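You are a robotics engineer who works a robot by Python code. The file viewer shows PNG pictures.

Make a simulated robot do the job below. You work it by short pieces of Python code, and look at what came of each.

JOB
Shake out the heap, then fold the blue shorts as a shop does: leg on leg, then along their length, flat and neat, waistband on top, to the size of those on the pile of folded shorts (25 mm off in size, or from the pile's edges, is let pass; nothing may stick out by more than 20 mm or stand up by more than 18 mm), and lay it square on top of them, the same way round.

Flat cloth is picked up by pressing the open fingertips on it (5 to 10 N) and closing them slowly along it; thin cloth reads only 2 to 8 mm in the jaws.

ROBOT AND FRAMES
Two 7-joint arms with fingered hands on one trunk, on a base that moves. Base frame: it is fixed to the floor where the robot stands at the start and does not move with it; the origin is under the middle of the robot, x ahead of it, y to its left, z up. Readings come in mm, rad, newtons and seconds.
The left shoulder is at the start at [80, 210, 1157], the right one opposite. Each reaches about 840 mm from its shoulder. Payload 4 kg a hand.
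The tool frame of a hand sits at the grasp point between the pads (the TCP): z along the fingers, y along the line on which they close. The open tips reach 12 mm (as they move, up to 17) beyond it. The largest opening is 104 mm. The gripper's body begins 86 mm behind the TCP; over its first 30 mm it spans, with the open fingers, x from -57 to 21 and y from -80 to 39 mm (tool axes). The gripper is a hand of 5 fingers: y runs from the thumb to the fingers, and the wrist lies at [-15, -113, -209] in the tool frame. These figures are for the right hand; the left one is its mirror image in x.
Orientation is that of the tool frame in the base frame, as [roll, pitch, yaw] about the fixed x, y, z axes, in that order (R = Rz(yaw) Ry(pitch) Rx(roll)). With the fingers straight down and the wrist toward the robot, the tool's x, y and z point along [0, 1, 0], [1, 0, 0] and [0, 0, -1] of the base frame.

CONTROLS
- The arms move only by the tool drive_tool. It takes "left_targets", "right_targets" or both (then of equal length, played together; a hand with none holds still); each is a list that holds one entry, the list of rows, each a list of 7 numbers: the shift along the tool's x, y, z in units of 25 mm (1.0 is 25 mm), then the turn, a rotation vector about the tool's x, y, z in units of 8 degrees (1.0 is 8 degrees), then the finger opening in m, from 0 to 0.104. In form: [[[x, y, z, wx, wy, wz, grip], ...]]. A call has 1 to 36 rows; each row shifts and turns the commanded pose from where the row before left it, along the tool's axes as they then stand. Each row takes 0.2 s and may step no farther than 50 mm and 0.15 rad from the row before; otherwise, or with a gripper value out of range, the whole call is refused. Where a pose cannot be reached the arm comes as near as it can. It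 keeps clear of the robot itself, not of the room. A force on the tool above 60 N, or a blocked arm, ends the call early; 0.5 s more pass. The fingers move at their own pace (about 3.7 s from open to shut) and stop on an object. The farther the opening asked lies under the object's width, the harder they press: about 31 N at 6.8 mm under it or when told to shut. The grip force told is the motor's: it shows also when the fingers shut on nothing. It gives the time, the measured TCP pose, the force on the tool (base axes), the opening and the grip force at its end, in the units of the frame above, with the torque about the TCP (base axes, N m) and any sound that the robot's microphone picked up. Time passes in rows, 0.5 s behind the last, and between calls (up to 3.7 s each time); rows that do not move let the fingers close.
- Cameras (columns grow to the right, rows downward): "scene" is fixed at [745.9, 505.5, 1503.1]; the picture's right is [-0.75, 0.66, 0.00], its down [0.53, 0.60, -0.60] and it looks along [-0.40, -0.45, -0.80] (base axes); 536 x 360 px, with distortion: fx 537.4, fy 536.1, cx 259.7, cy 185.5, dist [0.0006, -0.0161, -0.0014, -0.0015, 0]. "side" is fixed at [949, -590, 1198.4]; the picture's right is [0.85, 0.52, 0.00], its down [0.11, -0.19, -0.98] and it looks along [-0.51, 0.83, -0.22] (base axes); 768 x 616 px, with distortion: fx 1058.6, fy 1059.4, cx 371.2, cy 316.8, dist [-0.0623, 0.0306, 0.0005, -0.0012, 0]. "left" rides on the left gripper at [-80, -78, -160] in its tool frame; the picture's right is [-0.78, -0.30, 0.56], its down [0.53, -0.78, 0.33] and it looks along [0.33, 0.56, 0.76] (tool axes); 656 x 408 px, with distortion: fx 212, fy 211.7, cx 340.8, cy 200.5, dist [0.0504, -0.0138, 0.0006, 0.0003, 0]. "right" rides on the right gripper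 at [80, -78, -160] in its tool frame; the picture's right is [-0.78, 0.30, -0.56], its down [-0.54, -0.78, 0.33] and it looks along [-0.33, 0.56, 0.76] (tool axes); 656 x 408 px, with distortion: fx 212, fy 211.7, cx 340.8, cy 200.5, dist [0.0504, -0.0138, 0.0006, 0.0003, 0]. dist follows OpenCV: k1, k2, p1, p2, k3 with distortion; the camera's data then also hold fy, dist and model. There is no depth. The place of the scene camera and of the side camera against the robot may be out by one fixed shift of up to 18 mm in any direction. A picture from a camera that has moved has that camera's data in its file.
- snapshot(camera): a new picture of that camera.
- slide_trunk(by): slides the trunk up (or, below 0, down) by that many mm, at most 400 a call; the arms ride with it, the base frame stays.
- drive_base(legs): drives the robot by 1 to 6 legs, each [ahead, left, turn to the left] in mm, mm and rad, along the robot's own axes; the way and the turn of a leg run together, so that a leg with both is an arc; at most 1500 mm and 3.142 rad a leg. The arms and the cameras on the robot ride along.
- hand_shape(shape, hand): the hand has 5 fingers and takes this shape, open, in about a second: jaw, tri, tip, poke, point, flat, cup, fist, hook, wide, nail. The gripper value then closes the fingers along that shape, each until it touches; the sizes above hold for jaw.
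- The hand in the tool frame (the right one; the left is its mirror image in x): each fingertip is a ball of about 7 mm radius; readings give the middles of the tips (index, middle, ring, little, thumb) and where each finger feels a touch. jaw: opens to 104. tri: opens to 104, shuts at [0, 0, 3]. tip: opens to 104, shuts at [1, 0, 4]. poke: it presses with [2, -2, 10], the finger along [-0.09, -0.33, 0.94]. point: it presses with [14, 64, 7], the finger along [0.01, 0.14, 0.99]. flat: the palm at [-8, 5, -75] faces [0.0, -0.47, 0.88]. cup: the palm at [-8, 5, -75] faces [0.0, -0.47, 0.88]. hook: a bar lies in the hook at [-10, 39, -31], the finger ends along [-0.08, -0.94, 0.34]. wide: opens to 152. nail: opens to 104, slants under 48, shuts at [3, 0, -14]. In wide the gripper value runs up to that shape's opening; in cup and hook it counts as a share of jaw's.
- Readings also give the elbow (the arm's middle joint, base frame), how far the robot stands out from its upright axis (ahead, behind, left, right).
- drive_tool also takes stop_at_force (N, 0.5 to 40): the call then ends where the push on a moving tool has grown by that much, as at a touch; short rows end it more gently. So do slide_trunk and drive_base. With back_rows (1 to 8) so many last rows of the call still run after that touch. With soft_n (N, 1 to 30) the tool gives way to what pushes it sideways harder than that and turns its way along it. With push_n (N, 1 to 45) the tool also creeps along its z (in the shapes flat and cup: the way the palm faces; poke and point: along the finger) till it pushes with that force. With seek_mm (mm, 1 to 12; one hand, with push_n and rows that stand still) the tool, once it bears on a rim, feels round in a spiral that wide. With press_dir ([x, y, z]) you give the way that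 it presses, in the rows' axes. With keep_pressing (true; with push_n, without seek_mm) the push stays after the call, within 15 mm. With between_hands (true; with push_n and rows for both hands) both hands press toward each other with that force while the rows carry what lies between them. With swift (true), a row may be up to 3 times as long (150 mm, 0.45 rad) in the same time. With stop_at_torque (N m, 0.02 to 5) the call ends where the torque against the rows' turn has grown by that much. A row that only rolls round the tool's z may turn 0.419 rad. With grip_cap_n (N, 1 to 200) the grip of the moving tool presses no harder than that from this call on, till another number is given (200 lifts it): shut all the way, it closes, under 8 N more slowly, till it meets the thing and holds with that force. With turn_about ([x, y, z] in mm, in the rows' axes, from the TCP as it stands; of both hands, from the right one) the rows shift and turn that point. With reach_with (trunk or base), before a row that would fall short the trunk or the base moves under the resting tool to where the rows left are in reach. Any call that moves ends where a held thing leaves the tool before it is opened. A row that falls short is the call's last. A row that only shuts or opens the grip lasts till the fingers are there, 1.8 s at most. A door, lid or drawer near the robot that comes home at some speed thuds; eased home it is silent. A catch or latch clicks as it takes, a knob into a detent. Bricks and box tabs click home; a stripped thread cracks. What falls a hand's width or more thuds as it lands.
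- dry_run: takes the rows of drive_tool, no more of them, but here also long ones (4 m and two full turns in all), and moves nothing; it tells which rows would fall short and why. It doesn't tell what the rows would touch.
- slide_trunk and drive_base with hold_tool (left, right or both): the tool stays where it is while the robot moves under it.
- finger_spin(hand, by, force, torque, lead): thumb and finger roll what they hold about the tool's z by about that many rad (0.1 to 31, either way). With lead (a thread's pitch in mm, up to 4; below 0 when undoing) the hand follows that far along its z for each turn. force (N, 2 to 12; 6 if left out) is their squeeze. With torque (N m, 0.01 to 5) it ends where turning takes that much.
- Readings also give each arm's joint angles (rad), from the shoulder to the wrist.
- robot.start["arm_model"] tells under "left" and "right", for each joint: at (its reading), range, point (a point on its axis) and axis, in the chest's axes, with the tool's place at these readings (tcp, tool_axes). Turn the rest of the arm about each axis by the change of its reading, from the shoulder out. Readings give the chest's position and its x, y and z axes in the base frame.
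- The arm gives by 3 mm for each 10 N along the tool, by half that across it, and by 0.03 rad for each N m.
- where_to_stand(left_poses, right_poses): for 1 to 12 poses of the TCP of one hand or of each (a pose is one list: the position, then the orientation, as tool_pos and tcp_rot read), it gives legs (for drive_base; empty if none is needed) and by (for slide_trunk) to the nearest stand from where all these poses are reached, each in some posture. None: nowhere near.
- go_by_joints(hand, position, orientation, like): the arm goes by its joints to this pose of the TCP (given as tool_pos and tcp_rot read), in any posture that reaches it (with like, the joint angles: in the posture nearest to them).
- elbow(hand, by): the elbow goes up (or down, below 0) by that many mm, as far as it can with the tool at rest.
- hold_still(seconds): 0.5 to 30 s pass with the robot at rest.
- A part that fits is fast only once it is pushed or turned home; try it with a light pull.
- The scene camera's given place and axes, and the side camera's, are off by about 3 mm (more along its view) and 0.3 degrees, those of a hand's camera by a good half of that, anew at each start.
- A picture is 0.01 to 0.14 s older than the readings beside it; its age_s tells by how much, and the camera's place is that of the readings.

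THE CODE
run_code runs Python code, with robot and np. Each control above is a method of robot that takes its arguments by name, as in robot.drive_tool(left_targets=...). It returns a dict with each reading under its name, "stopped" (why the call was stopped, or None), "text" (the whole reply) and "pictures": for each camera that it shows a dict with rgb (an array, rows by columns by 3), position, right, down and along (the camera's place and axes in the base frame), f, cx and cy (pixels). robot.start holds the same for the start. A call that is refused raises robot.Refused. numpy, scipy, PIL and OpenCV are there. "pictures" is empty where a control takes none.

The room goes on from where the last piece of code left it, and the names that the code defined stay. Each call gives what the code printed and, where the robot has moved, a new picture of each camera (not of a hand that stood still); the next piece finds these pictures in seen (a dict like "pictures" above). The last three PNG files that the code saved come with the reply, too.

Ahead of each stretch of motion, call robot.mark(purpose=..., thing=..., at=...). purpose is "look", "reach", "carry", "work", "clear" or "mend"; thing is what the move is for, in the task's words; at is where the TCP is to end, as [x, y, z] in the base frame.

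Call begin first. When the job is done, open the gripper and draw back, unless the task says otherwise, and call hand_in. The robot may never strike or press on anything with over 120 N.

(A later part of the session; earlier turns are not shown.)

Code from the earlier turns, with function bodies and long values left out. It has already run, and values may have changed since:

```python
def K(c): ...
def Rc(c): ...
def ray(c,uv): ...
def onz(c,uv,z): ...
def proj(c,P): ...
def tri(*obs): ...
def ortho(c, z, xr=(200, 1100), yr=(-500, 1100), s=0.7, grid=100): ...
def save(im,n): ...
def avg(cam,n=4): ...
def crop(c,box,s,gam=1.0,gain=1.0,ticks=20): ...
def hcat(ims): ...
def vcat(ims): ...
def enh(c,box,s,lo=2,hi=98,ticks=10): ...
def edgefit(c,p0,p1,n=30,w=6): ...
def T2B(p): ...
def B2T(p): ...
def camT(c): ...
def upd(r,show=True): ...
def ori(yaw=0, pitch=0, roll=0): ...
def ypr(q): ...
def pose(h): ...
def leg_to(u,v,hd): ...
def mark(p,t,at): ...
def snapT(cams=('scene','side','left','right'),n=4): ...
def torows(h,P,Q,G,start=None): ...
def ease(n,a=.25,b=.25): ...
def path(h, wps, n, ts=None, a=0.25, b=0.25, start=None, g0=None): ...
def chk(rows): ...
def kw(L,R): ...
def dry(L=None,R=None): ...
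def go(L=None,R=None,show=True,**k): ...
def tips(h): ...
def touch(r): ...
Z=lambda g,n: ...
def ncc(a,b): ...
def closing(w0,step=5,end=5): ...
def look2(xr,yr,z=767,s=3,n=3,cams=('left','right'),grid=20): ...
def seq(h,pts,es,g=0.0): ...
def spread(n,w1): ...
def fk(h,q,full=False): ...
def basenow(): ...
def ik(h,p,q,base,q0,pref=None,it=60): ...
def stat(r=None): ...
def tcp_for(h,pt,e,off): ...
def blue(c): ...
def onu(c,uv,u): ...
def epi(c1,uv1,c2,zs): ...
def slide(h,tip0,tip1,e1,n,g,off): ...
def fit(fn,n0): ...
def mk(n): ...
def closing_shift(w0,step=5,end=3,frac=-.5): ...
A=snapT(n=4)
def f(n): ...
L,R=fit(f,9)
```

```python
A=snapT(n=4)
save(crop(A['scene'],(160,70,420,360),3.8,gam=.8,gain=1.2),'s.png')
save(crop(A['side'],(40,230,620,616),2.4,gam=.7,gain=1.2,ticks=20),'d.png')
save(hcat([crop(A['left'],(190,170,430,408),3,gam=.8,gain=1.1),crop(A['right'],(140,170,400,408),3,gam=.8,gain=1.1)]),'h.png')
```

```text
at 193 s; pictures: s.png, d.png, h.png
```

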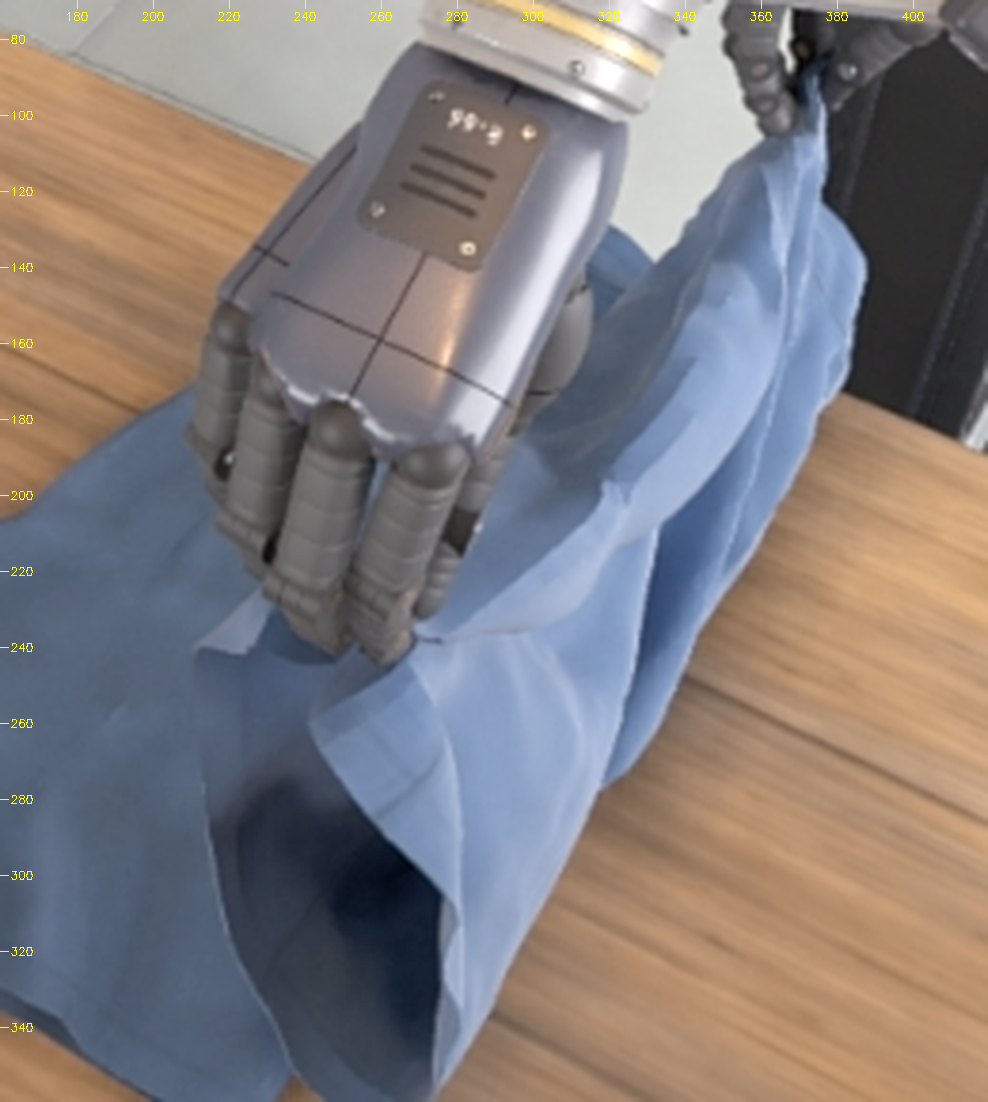

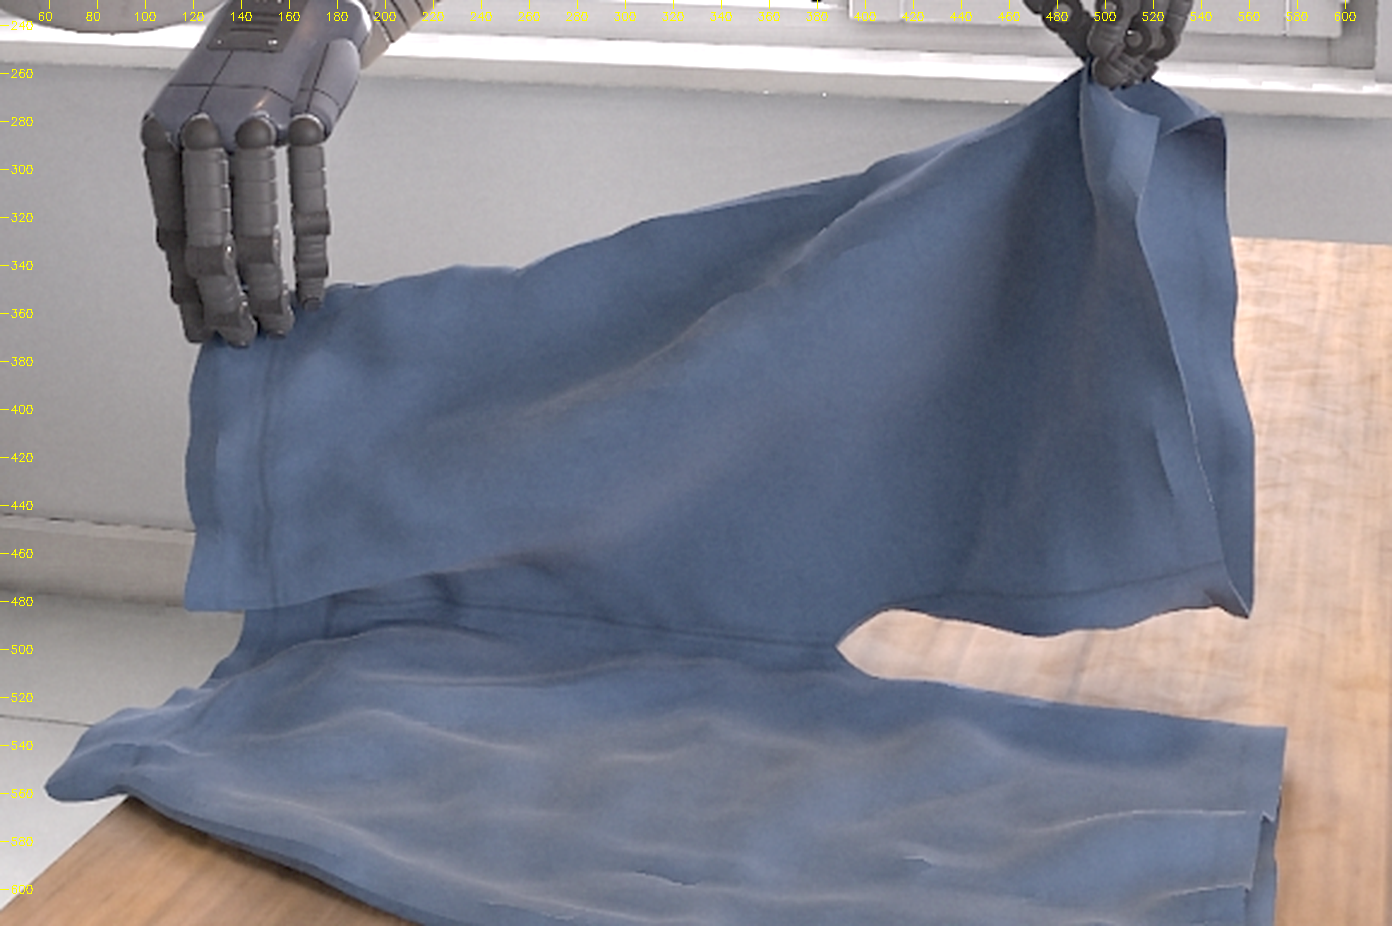

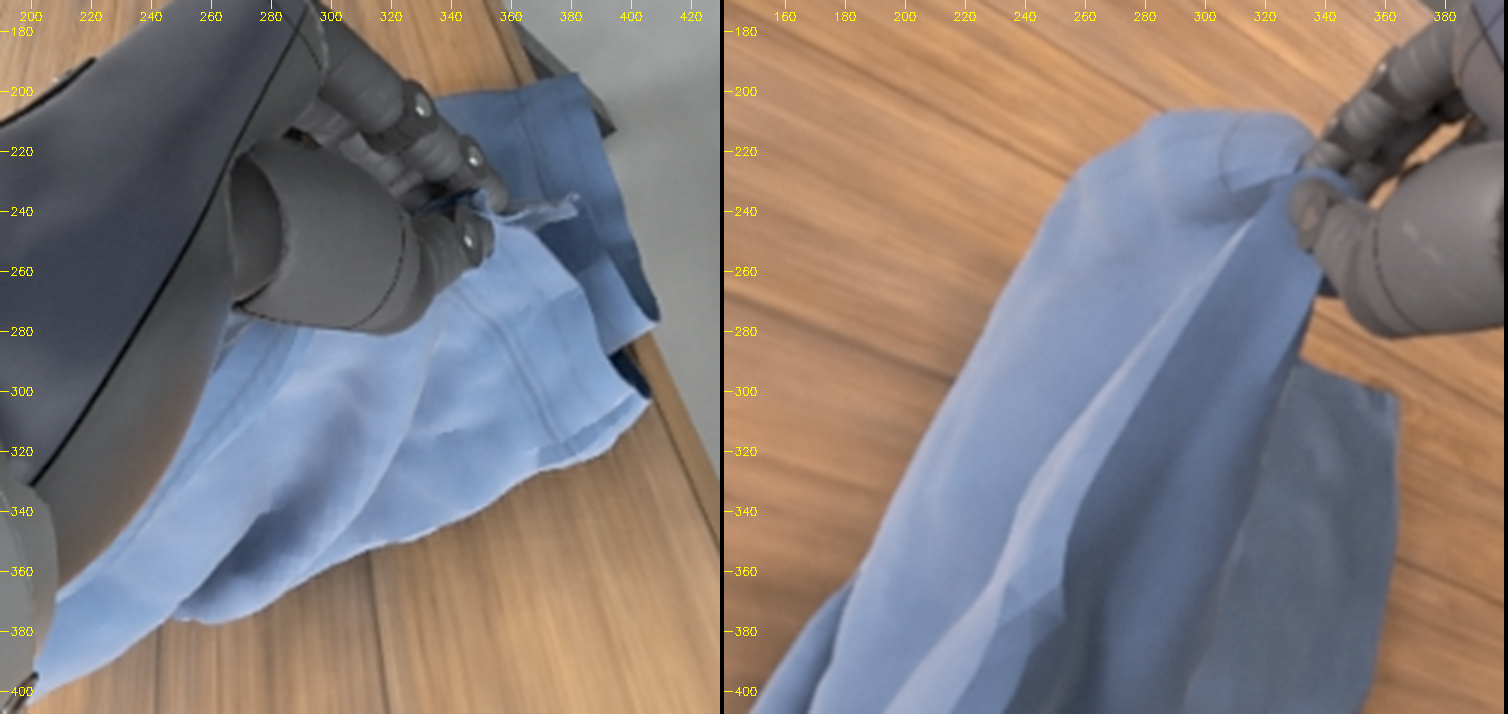

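```python
print('crotch',onz(A['side'],(388,499),772),onz(A['scene'],(319,278),772))
print('B inner hem',onz(A['side'],(575,533),766))
for u in (660,670,680,690,700): 
    P=onu(A['side'],(560,487),u);print(u,P.round(0),proj(A['scene'],P[None]).round(0),proj(A['right'],P[None]).round(0))
print('hem corner top',tri((A['side'],(549,279)),(A['scene'],(242,260))),tri((A['side'],(549,279)),(A['right'],(283,208))))
print('front flap',tri((A['side'],(522,279)),(A['scene'],(211,240))))
print('band J',tri((A['side'],(118,484)),(A['left'],(381,240))))
print(tips('right').round(0),tips('left').round(0))
```

```text
crotch [495.06660537 157.70547266 772.        ] [502.26529575 138.24057011 772.        ]
B inner hem [689.94829681 128.49951497 766.        ]
660 [660. 423. 697.] [[454. 496.]] [[ 43. 199.]]
670 [670. 202. 784.] [[306. 398.]] [[208. 241.]]
680 [680. -18. 870.] [[153. 296.]] [[344. 276.]]
690 [ 690. -239.  957.] [[ -4. 190.]] [[463. 309.]]
700 [ 700. -459. 1043.] [[-163.   83.]] [[572. 340.]]
hem corner top (array([ 653.3,  100.7, 1024.6]), [3.8, 3.8]) (array([ 645.8,  157.8, 1007.1]), [9.1, 9.1])
front flap (array([ 640.7,   60.6, 1027.2]), [5.3, 5.3])
band J (array([247.3,  51. , 807.3]), [4.6, 4.6])
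[[ 630.  107. 1034.]
 [ 627.   95. 1034.]
 [ 622.   78. 1036.]
 [ 622.   64. 1049.]
 [ 616.  109. 1037.]] [[242.  85. 911.]
 [260.  84. 911.]
 [275.  89. 915.]
 [291.  87. 928.]
 [250.  95. 913.]]
at 193 s; pictures: none, as the robot has not moved
```

```python
def f(n):
    L=path('left',[((247,66,905),(-90,2,0),0),((245,22,878),(-90,-8,0),0),((243,-20,832),(-90,-18,0),0)],n,ts=[.22,.58,1])
    R=path('right',[((619,78,1003),(-2,10,3),0),((621,12,928),(-7,7,12),0),((619,-80,848),(-12,4,22),0)],n,ts=[.22,.58,1])
    return L,R
L,R=fit(f,15);dry(L,R)
mark('work','fold blue shorts leg on leg',(619,-80,848))
r=go(L,R)
A=snapT(n=4)
save(crop(A['scene'],(60,70,400,360),3.8,gam=.8,gain=1.2),'s.png')
save(hcat([ortho(A[k],775,xr=(180,760),yr=(-220,220),s=1.5,grid=50) for k in ['scene','right','left']]),'o.png')
```

```text
steps [(np.float64(13.3), np.float64(0.048)), (np.float64(26.1), np.float64(0.047))]
every row is in reach
left fingertips at the last pose, as now bent (base frame): [[233.0, 53.0, 828.0], [251.0, 58.0, 826.0], [264.0, 65.0, 832.0], [281.0, 64.0, 843.0], [238.0, 63.0, 832.0]]
right fingertips at the last pose, as now bent (base frame): [[628.0, 121.0, 846.0], [627.0, 110.0, 842.0], [625.0, 93.0, 837.0], [629.0, 75.0, 844.0], [615.0, 119.0, 851.0]]
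stopped: None clock 196.9
left T [244.  -21.  832.2] ypr [-89.8 -17.8   0.3] F [-1.3 -0.6  0.8] w 0.0 gf 31.0 elb [ 260.  319. 1005.]
right T [620.3 -79.6 848.5] ypr [-12.    4.2  21.8] F [-2.2 -0.5 -0.1] w 9.4 gf 31.4 elb [ 209. -282. 1022.]
base T [-7. 83.] hd -0.2 chest z 1238.2
q [0.012, 0.689, -1.461, 1.682, 0.696, -1.389, -0.026] [0.766, 0.782, -1.319, 1.299, 0.522, -0.77, 0.86]
at 197 s; pictures: scene, right, left, side, s.png, o.png
```

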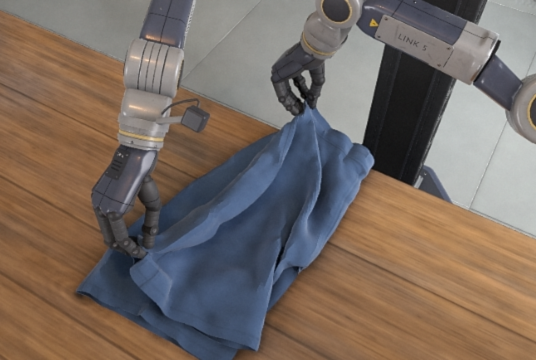

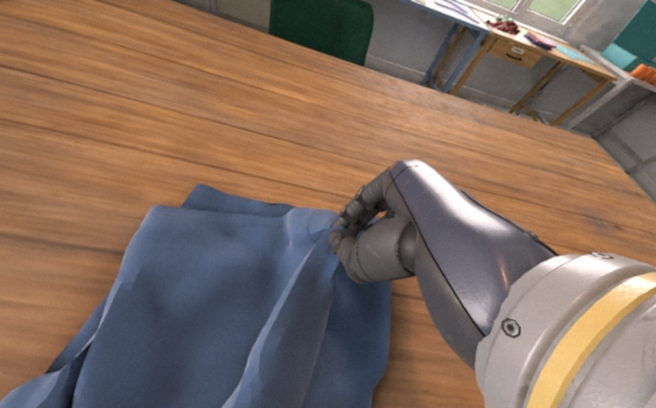

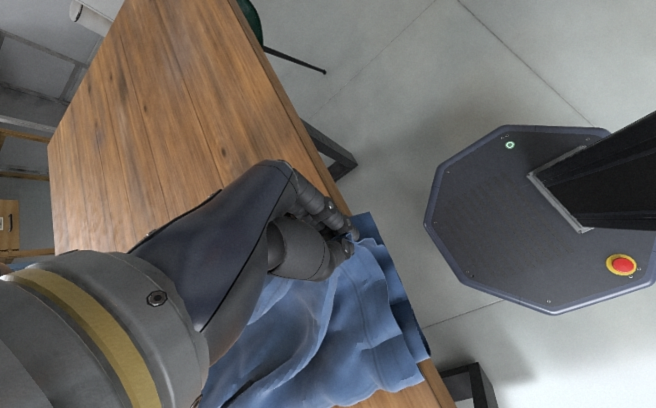

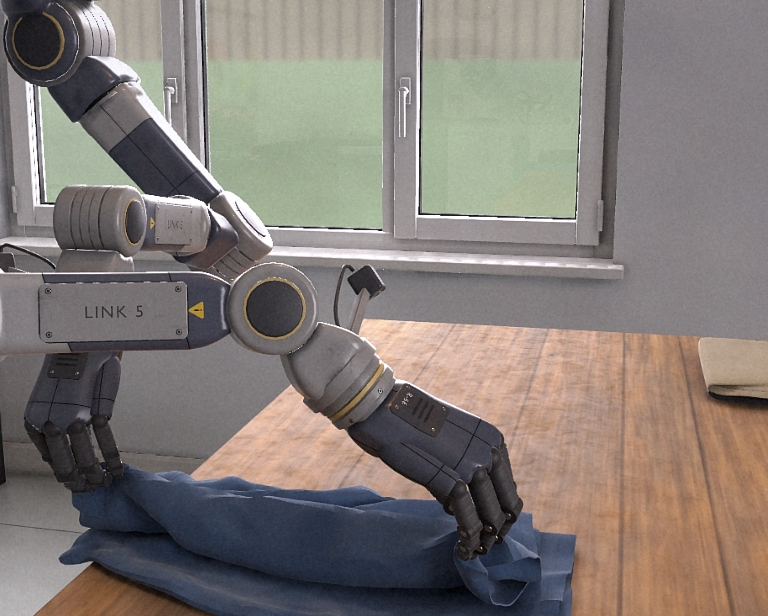

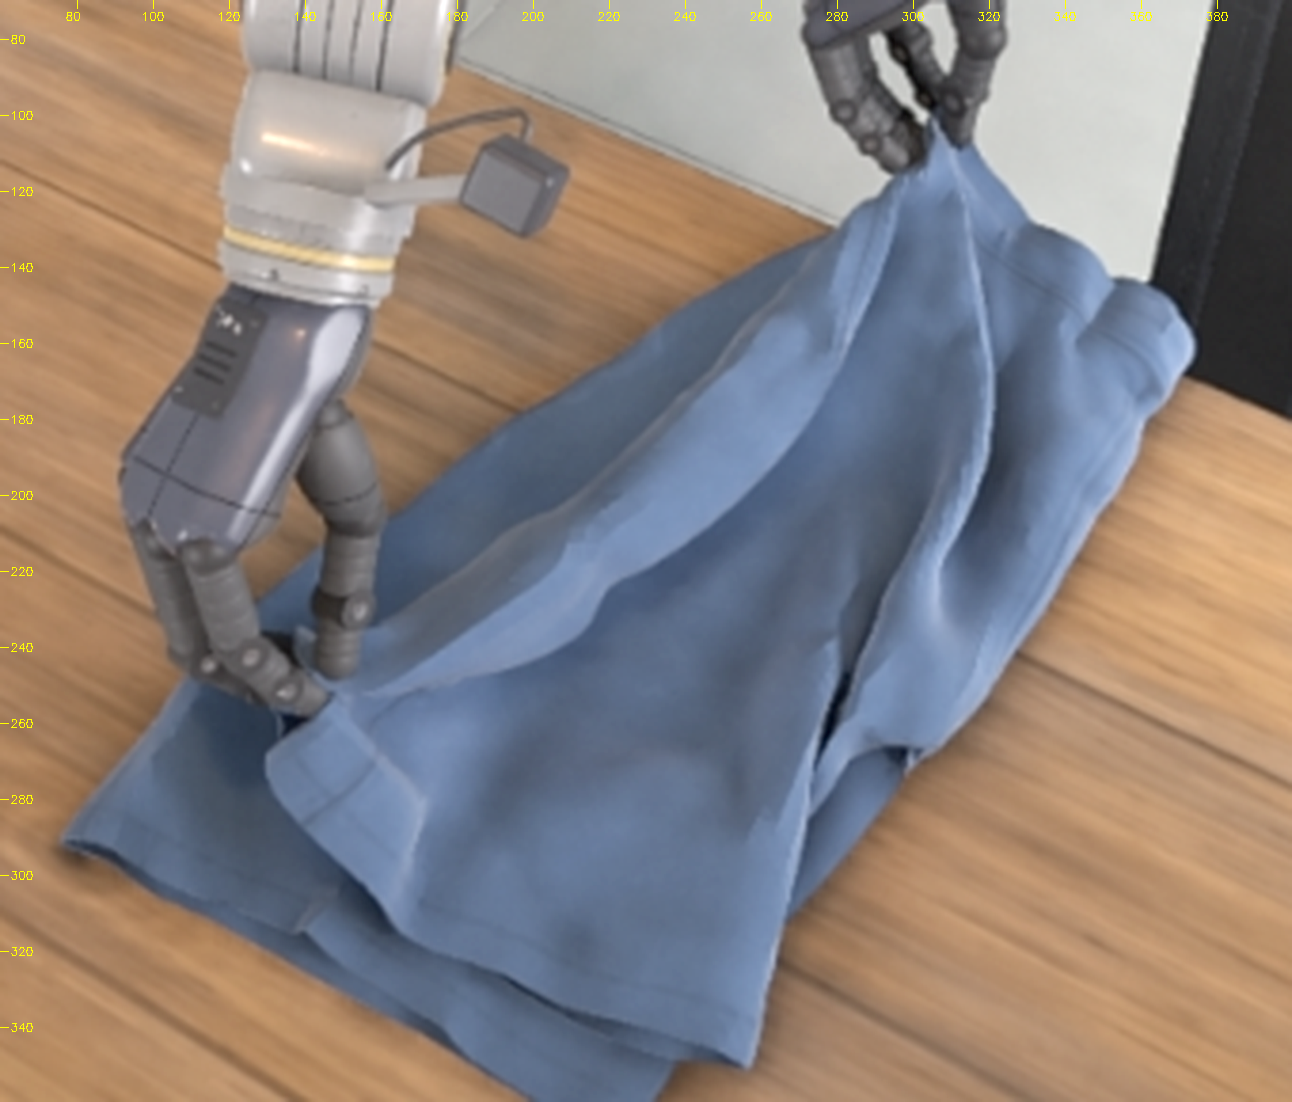

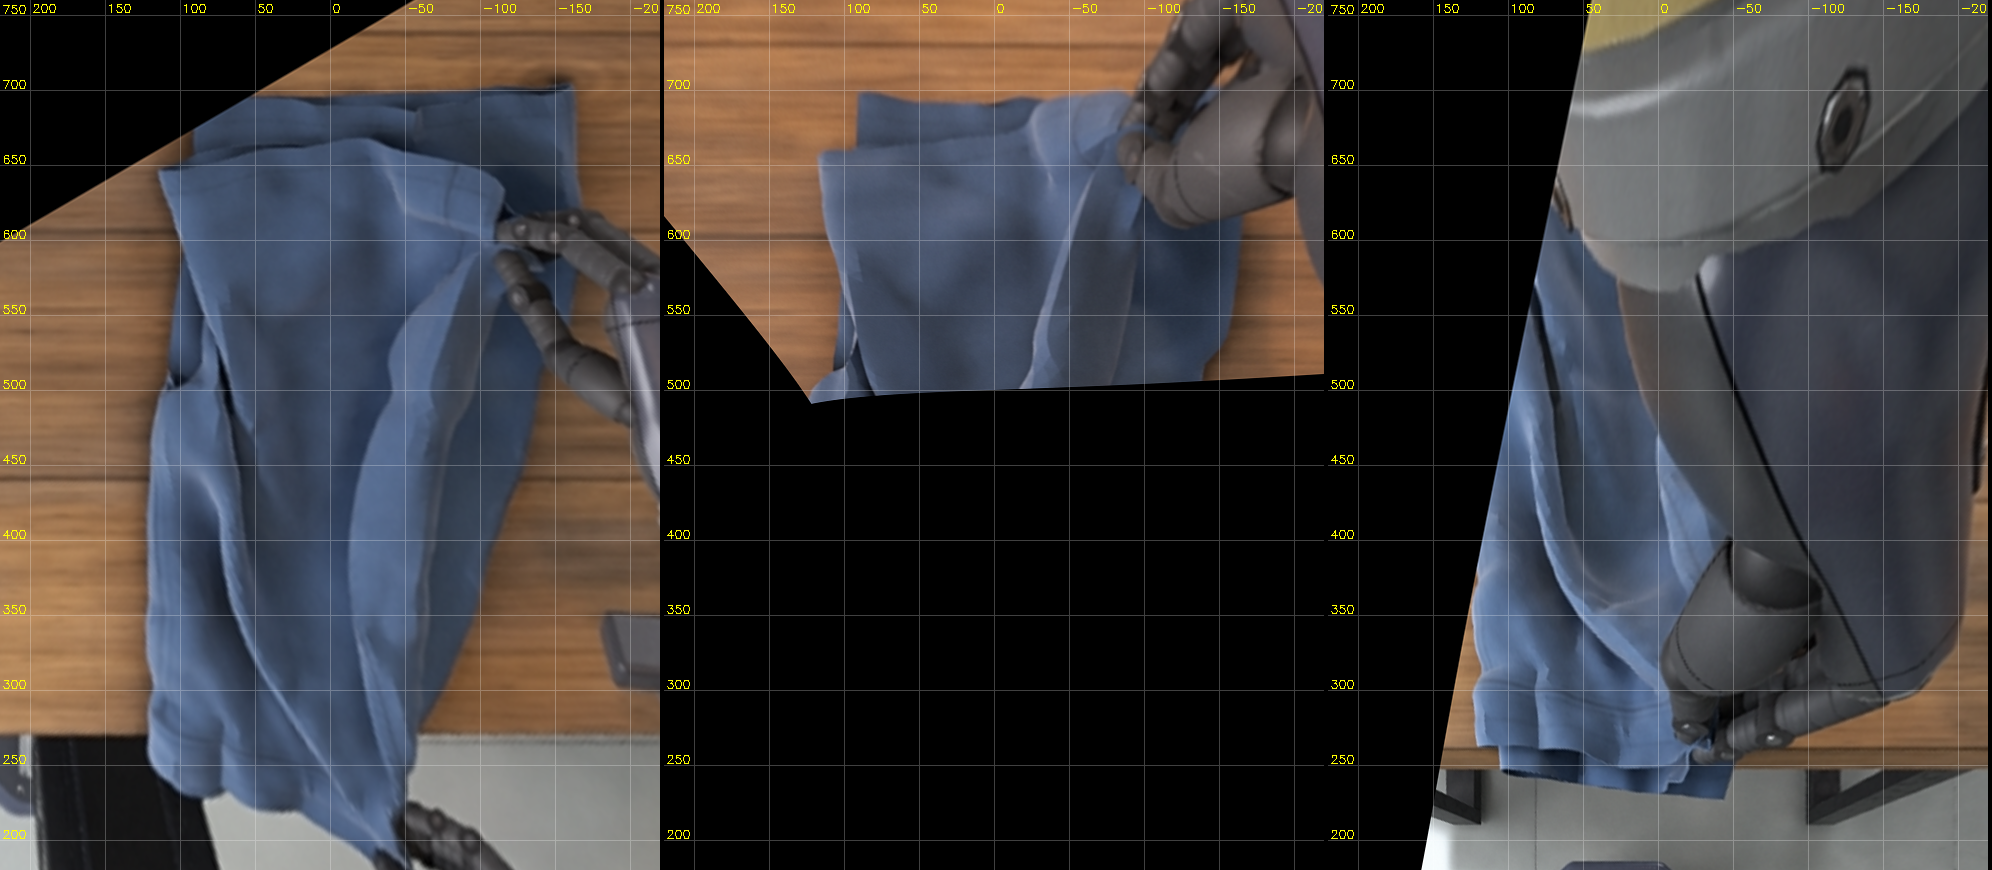

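```python
def f(n):
    L=path('left',[((240,-41,793),(-90,-28,0),0)],n)
    R=path('right',[((620,-128,822),(-14,3,30),0),((617,-163,802),(-15,2,36),0)],n,ts=[.58,1])
    return L,R
L,R=fit(f,7);dry(L,R)
mark('work','fold blue shorts leg on leg',(617,-163,802))
r=go(L,R)
A=snapT(n=4)
save(crop(A['scene'],(50,70,400,360),3.8,gam=.8,gain=1.2),'s.png')
save(hcat([ortho(A[k],778,xr=(180,760),yr=(-220,220),s=1.5,grid=50) for k in ['scene','right','left']]),'o.png')
```

```text
steps [(np.float64(8.4), np.float64(0.034)), (np.float64(18.3), np.float64(0.048))]
every row is in reach
left fingertips at the last pose, as now bent (base frame): [[235.0, 33.0, 788.0], [253.0, 39.0, 787.0], [266.0, 44.0, 793.0], [284.0, 42.0, 803.0], [242.0, 42.0, 794.0]]
right fingertips at the last pose, as now bent (base frame): [[652.0, 42.0, 799.0], [649.0, 31.0, 792.0], [646.0, 16.0, 784.0], [649.0, -3.0, 786.0], [638.0, 38.0, 804.0]]
stopped: None clock 199.1
left T [239.8 -41.3 793.3] ypr [-90.1 -28.1   0.2] F [ 0.7  0.1 -0.2] w 0.0 gf 31.3 elb [ 273.  261. 1018.]
right T [ 616.4 -162.3  801.1] ypr [-15.    2.1  36.2] F [-1.5  2.3  0.4] w 9.4 gf 31.4 elb [ 173. -302. 1017.]
base T [-7. 83.] hd -0.2 chest z 1238.0
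q [-0.271, 0.757, -1.393, 1.403, 0.733, -1.414, 0.024] [0.963, 0.759, -1.36, 1.04, 1.257, -0.497, 0.229]
at 199 s; pictures: scene, right, left, side, s.png, o.png
```

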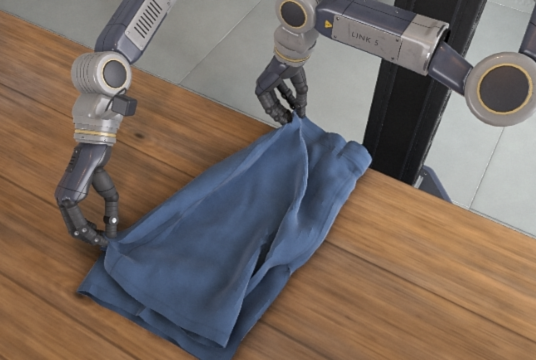

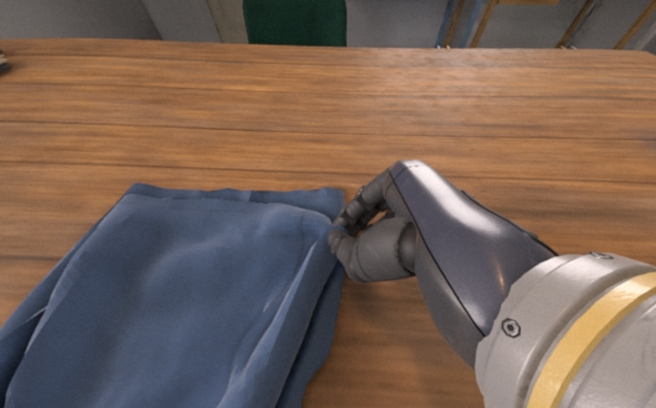

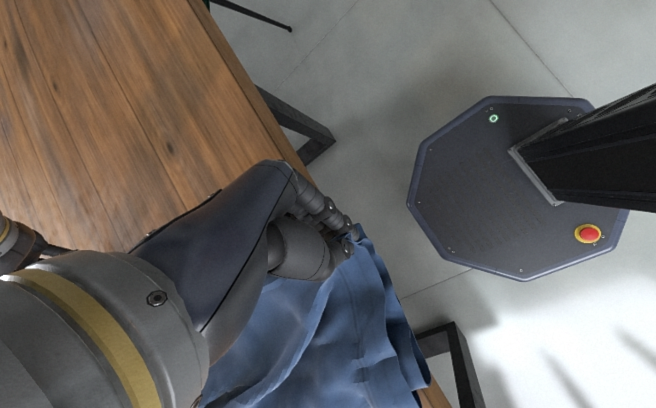

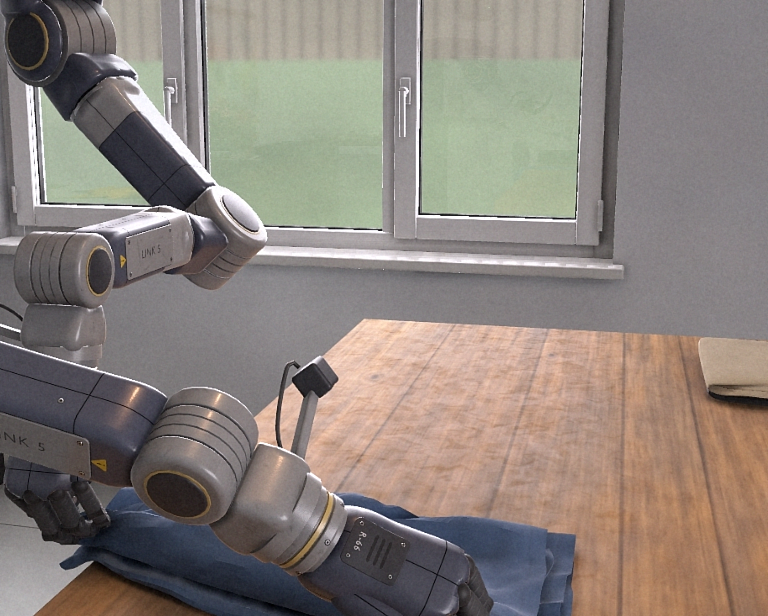

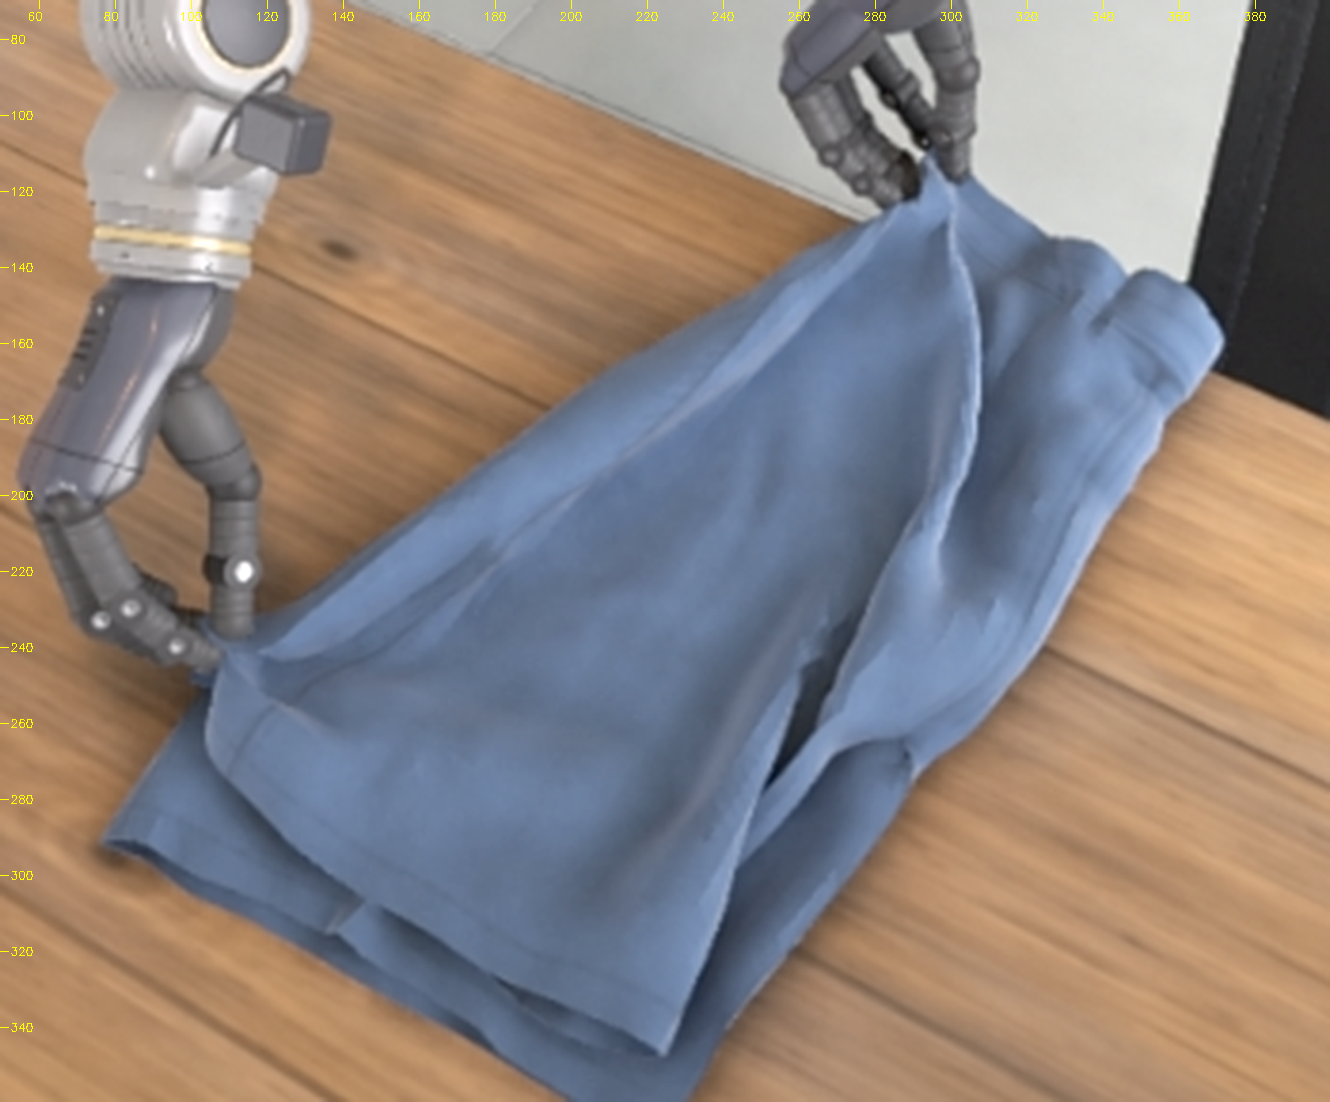

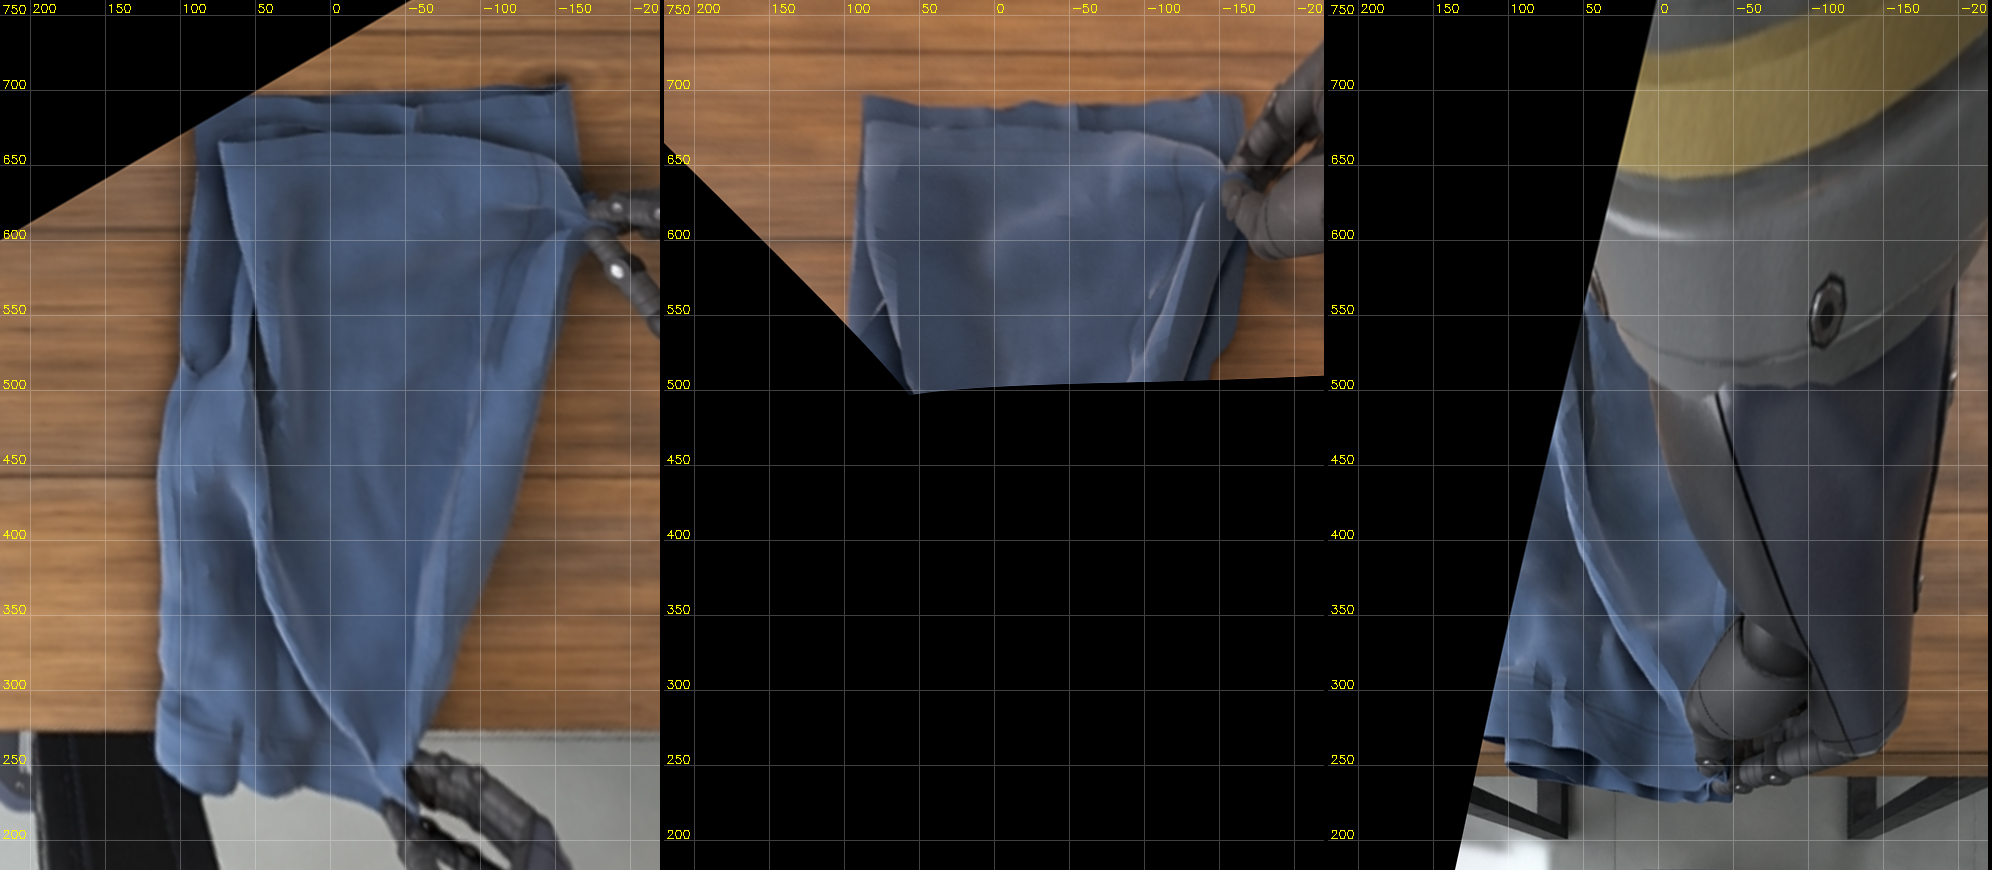

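```python
R=[[0,.10,0,0,0,0,.02],[0,.12,0,0,0,0,.03],[0,.12,0,0,0,0,.04],[0,.12,0,0,0,0,.045],[0,.1,0,0,0,0,.045],[0,0,0,0,0,0,.045]]
p,q=pose('right');p2=p+q.apply([0,.56*25,0])
R+=path('right',[((636,-185,830),(-13,4,30),45),((648,-170,862),(-10,8,20),45)],6,start=(p2,q),g0=.045)
dry(None,R)
mark('clear','blue shorts hem',(648,-170,862))
r=go(None,R)
A=snapT(n=4)
save(crop(A['scene'],(50,70,400,360),3.8,gam=.8,gain=1.2),'s.png')
save(hcat([ortho(A[k],774,xr=(180,760),yr=(-220,220),s=1.5,grid=50) for k in ['scene','right','left']]),'o.png')
```

```text
steps [(np.float64(18.4), np.float64(0.07))]
every row is in reach
right fingertips at the last pose, as now bent (base frame): [[685.0, 45.0, 860.0], [683.0, 33.0, 857.0], [682.0, 16.0, 852.0], [686.0, -2.0, 860.0], [670.0, 41.0, 864.0]]
stopped: None clock 201.8
left T [240.  -41.6 792.8] ypr [-90.  -28.1   0.1] F [ 0.6 -0.4  0.5] w 0.0 gf 30.8 elb [ 273.  261. 1017.]
right T [ 648.8 -170.7  862. ] ypr [-10.    7.8  20.3] F [-1.2 -1.4 -0.1] w 42.5 gf 0.2 elb [ 210. -323. 1060.]
base T [-7. 83.] hd -0.2 chest z 1237.5
q [-0.269, 0.757, -1.393, 1.405, 0.733, -1.414, 0.024] [0.885, 0.949, -1.41, 1.159, 0.866, -0.607, 0.572]
at 202 s; pictures: scene, right, side, s.png, o.png
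```

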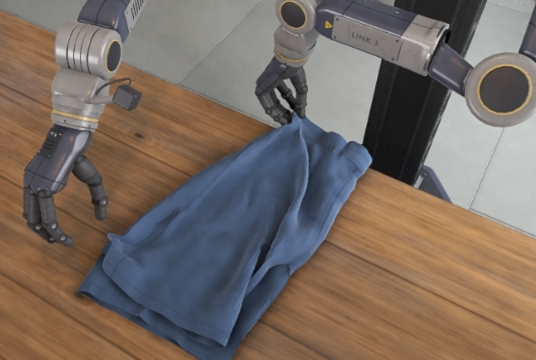

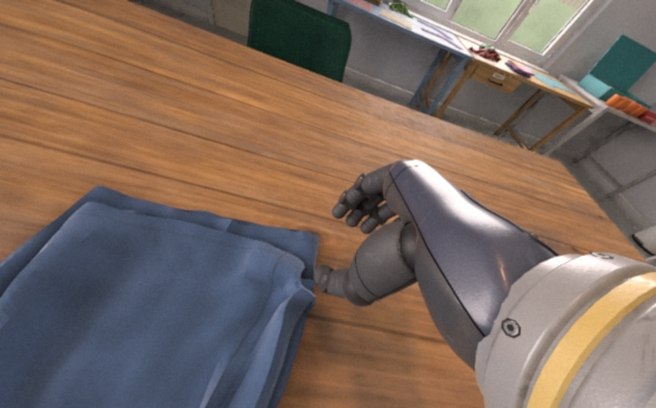

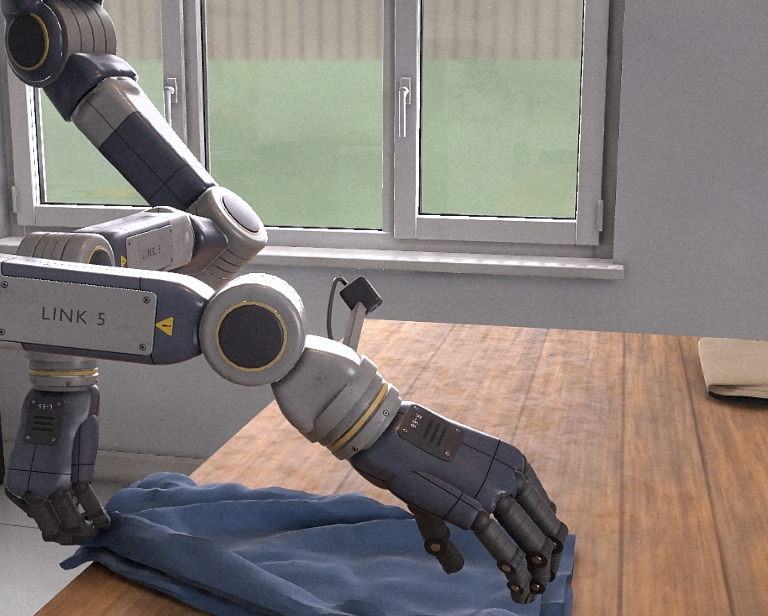

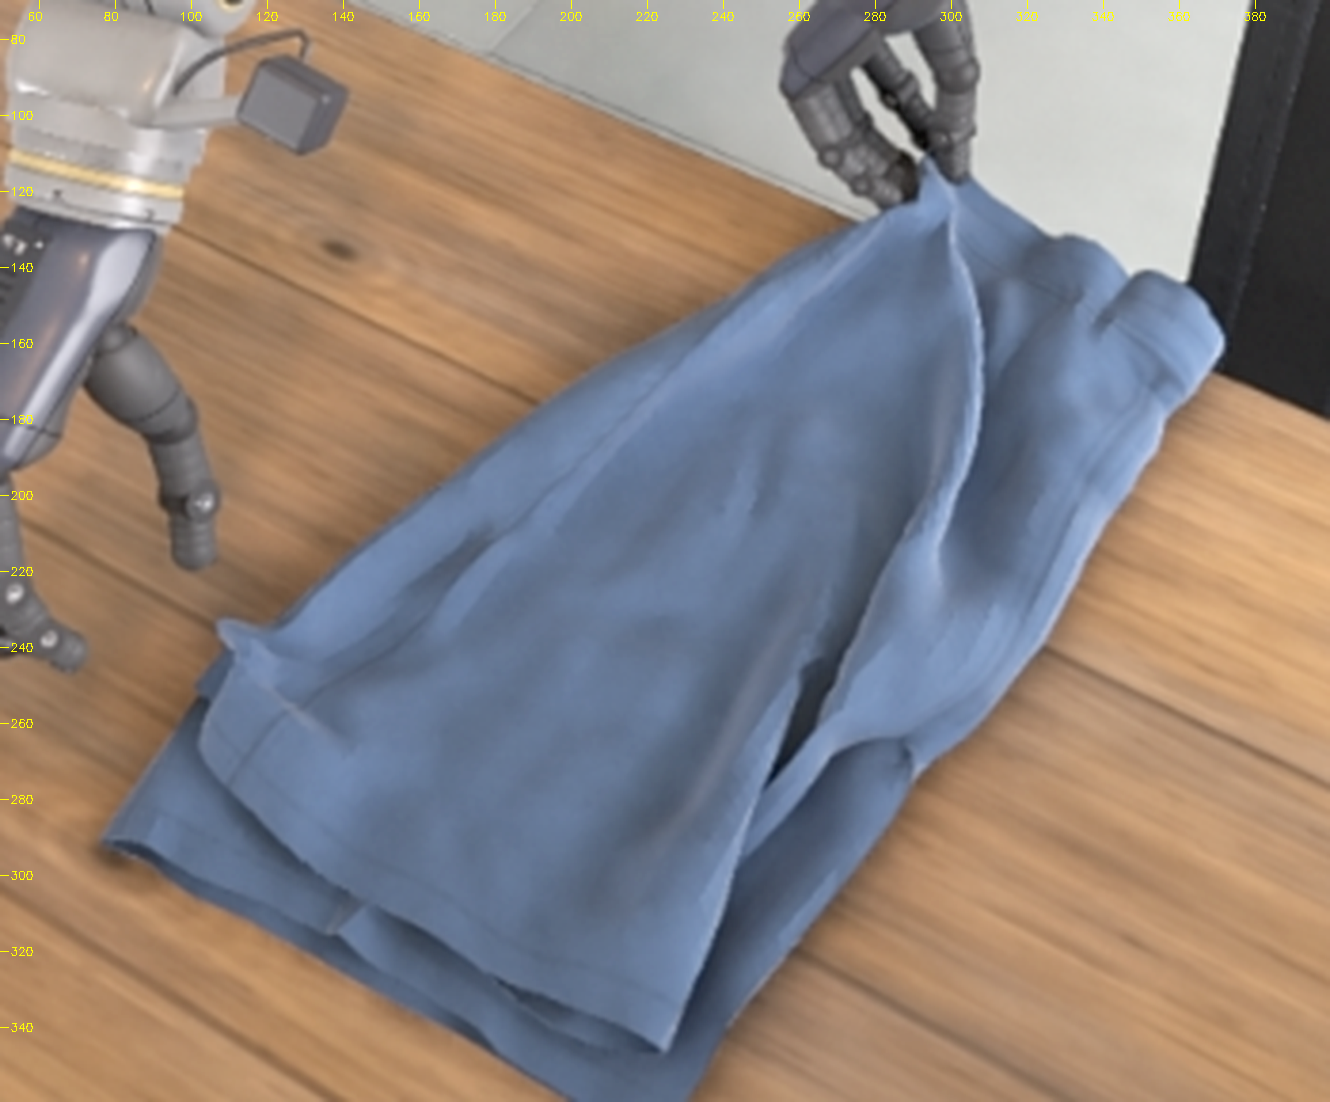

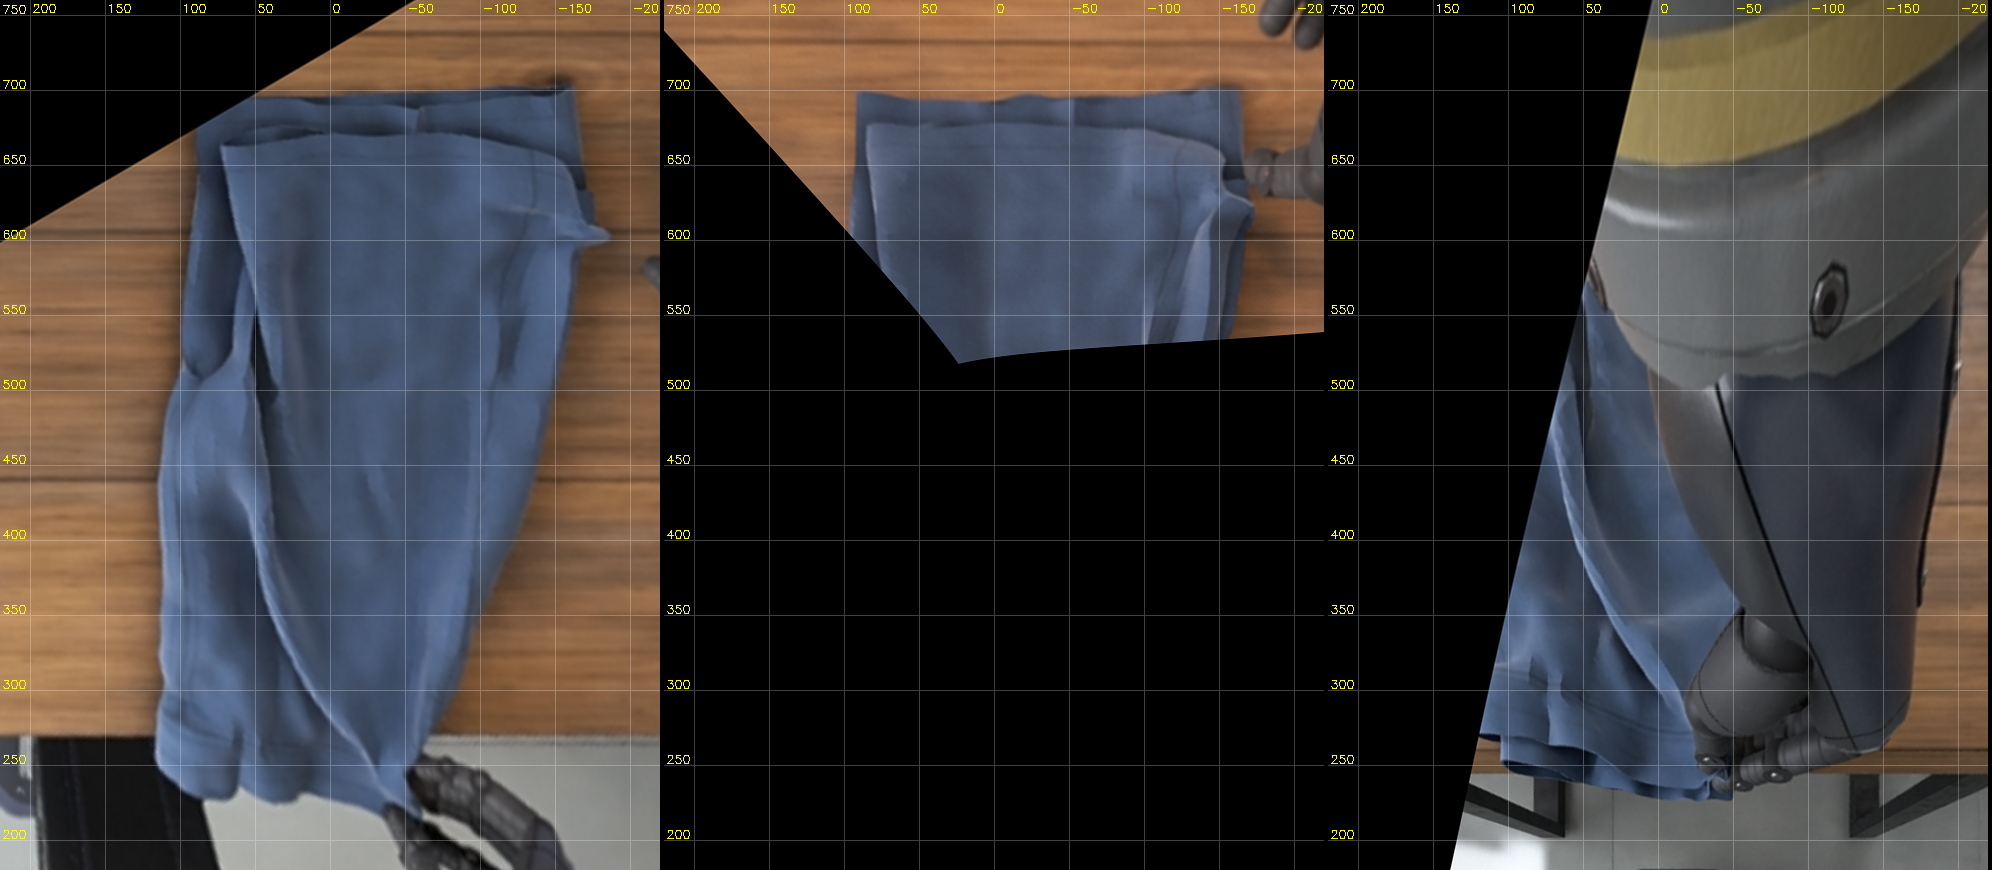

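```python
A=snapT(n=8)
save(crop(A['scene'],(70,205,190,325),8,gam=.8,gain=1.5,ticks=10),'s.png')
save(crop(A['right'],(200,205,350,355),6.5,gam=.8,gain=1.5,ticks=10),'h.png')
save(crop(A['side'],(40,440,620,616),2.4,gam=.7,gain=1.2,ticks=20),'d.png')
```

```text
at 202 s; pictures: s.png, h.png, d.png
```

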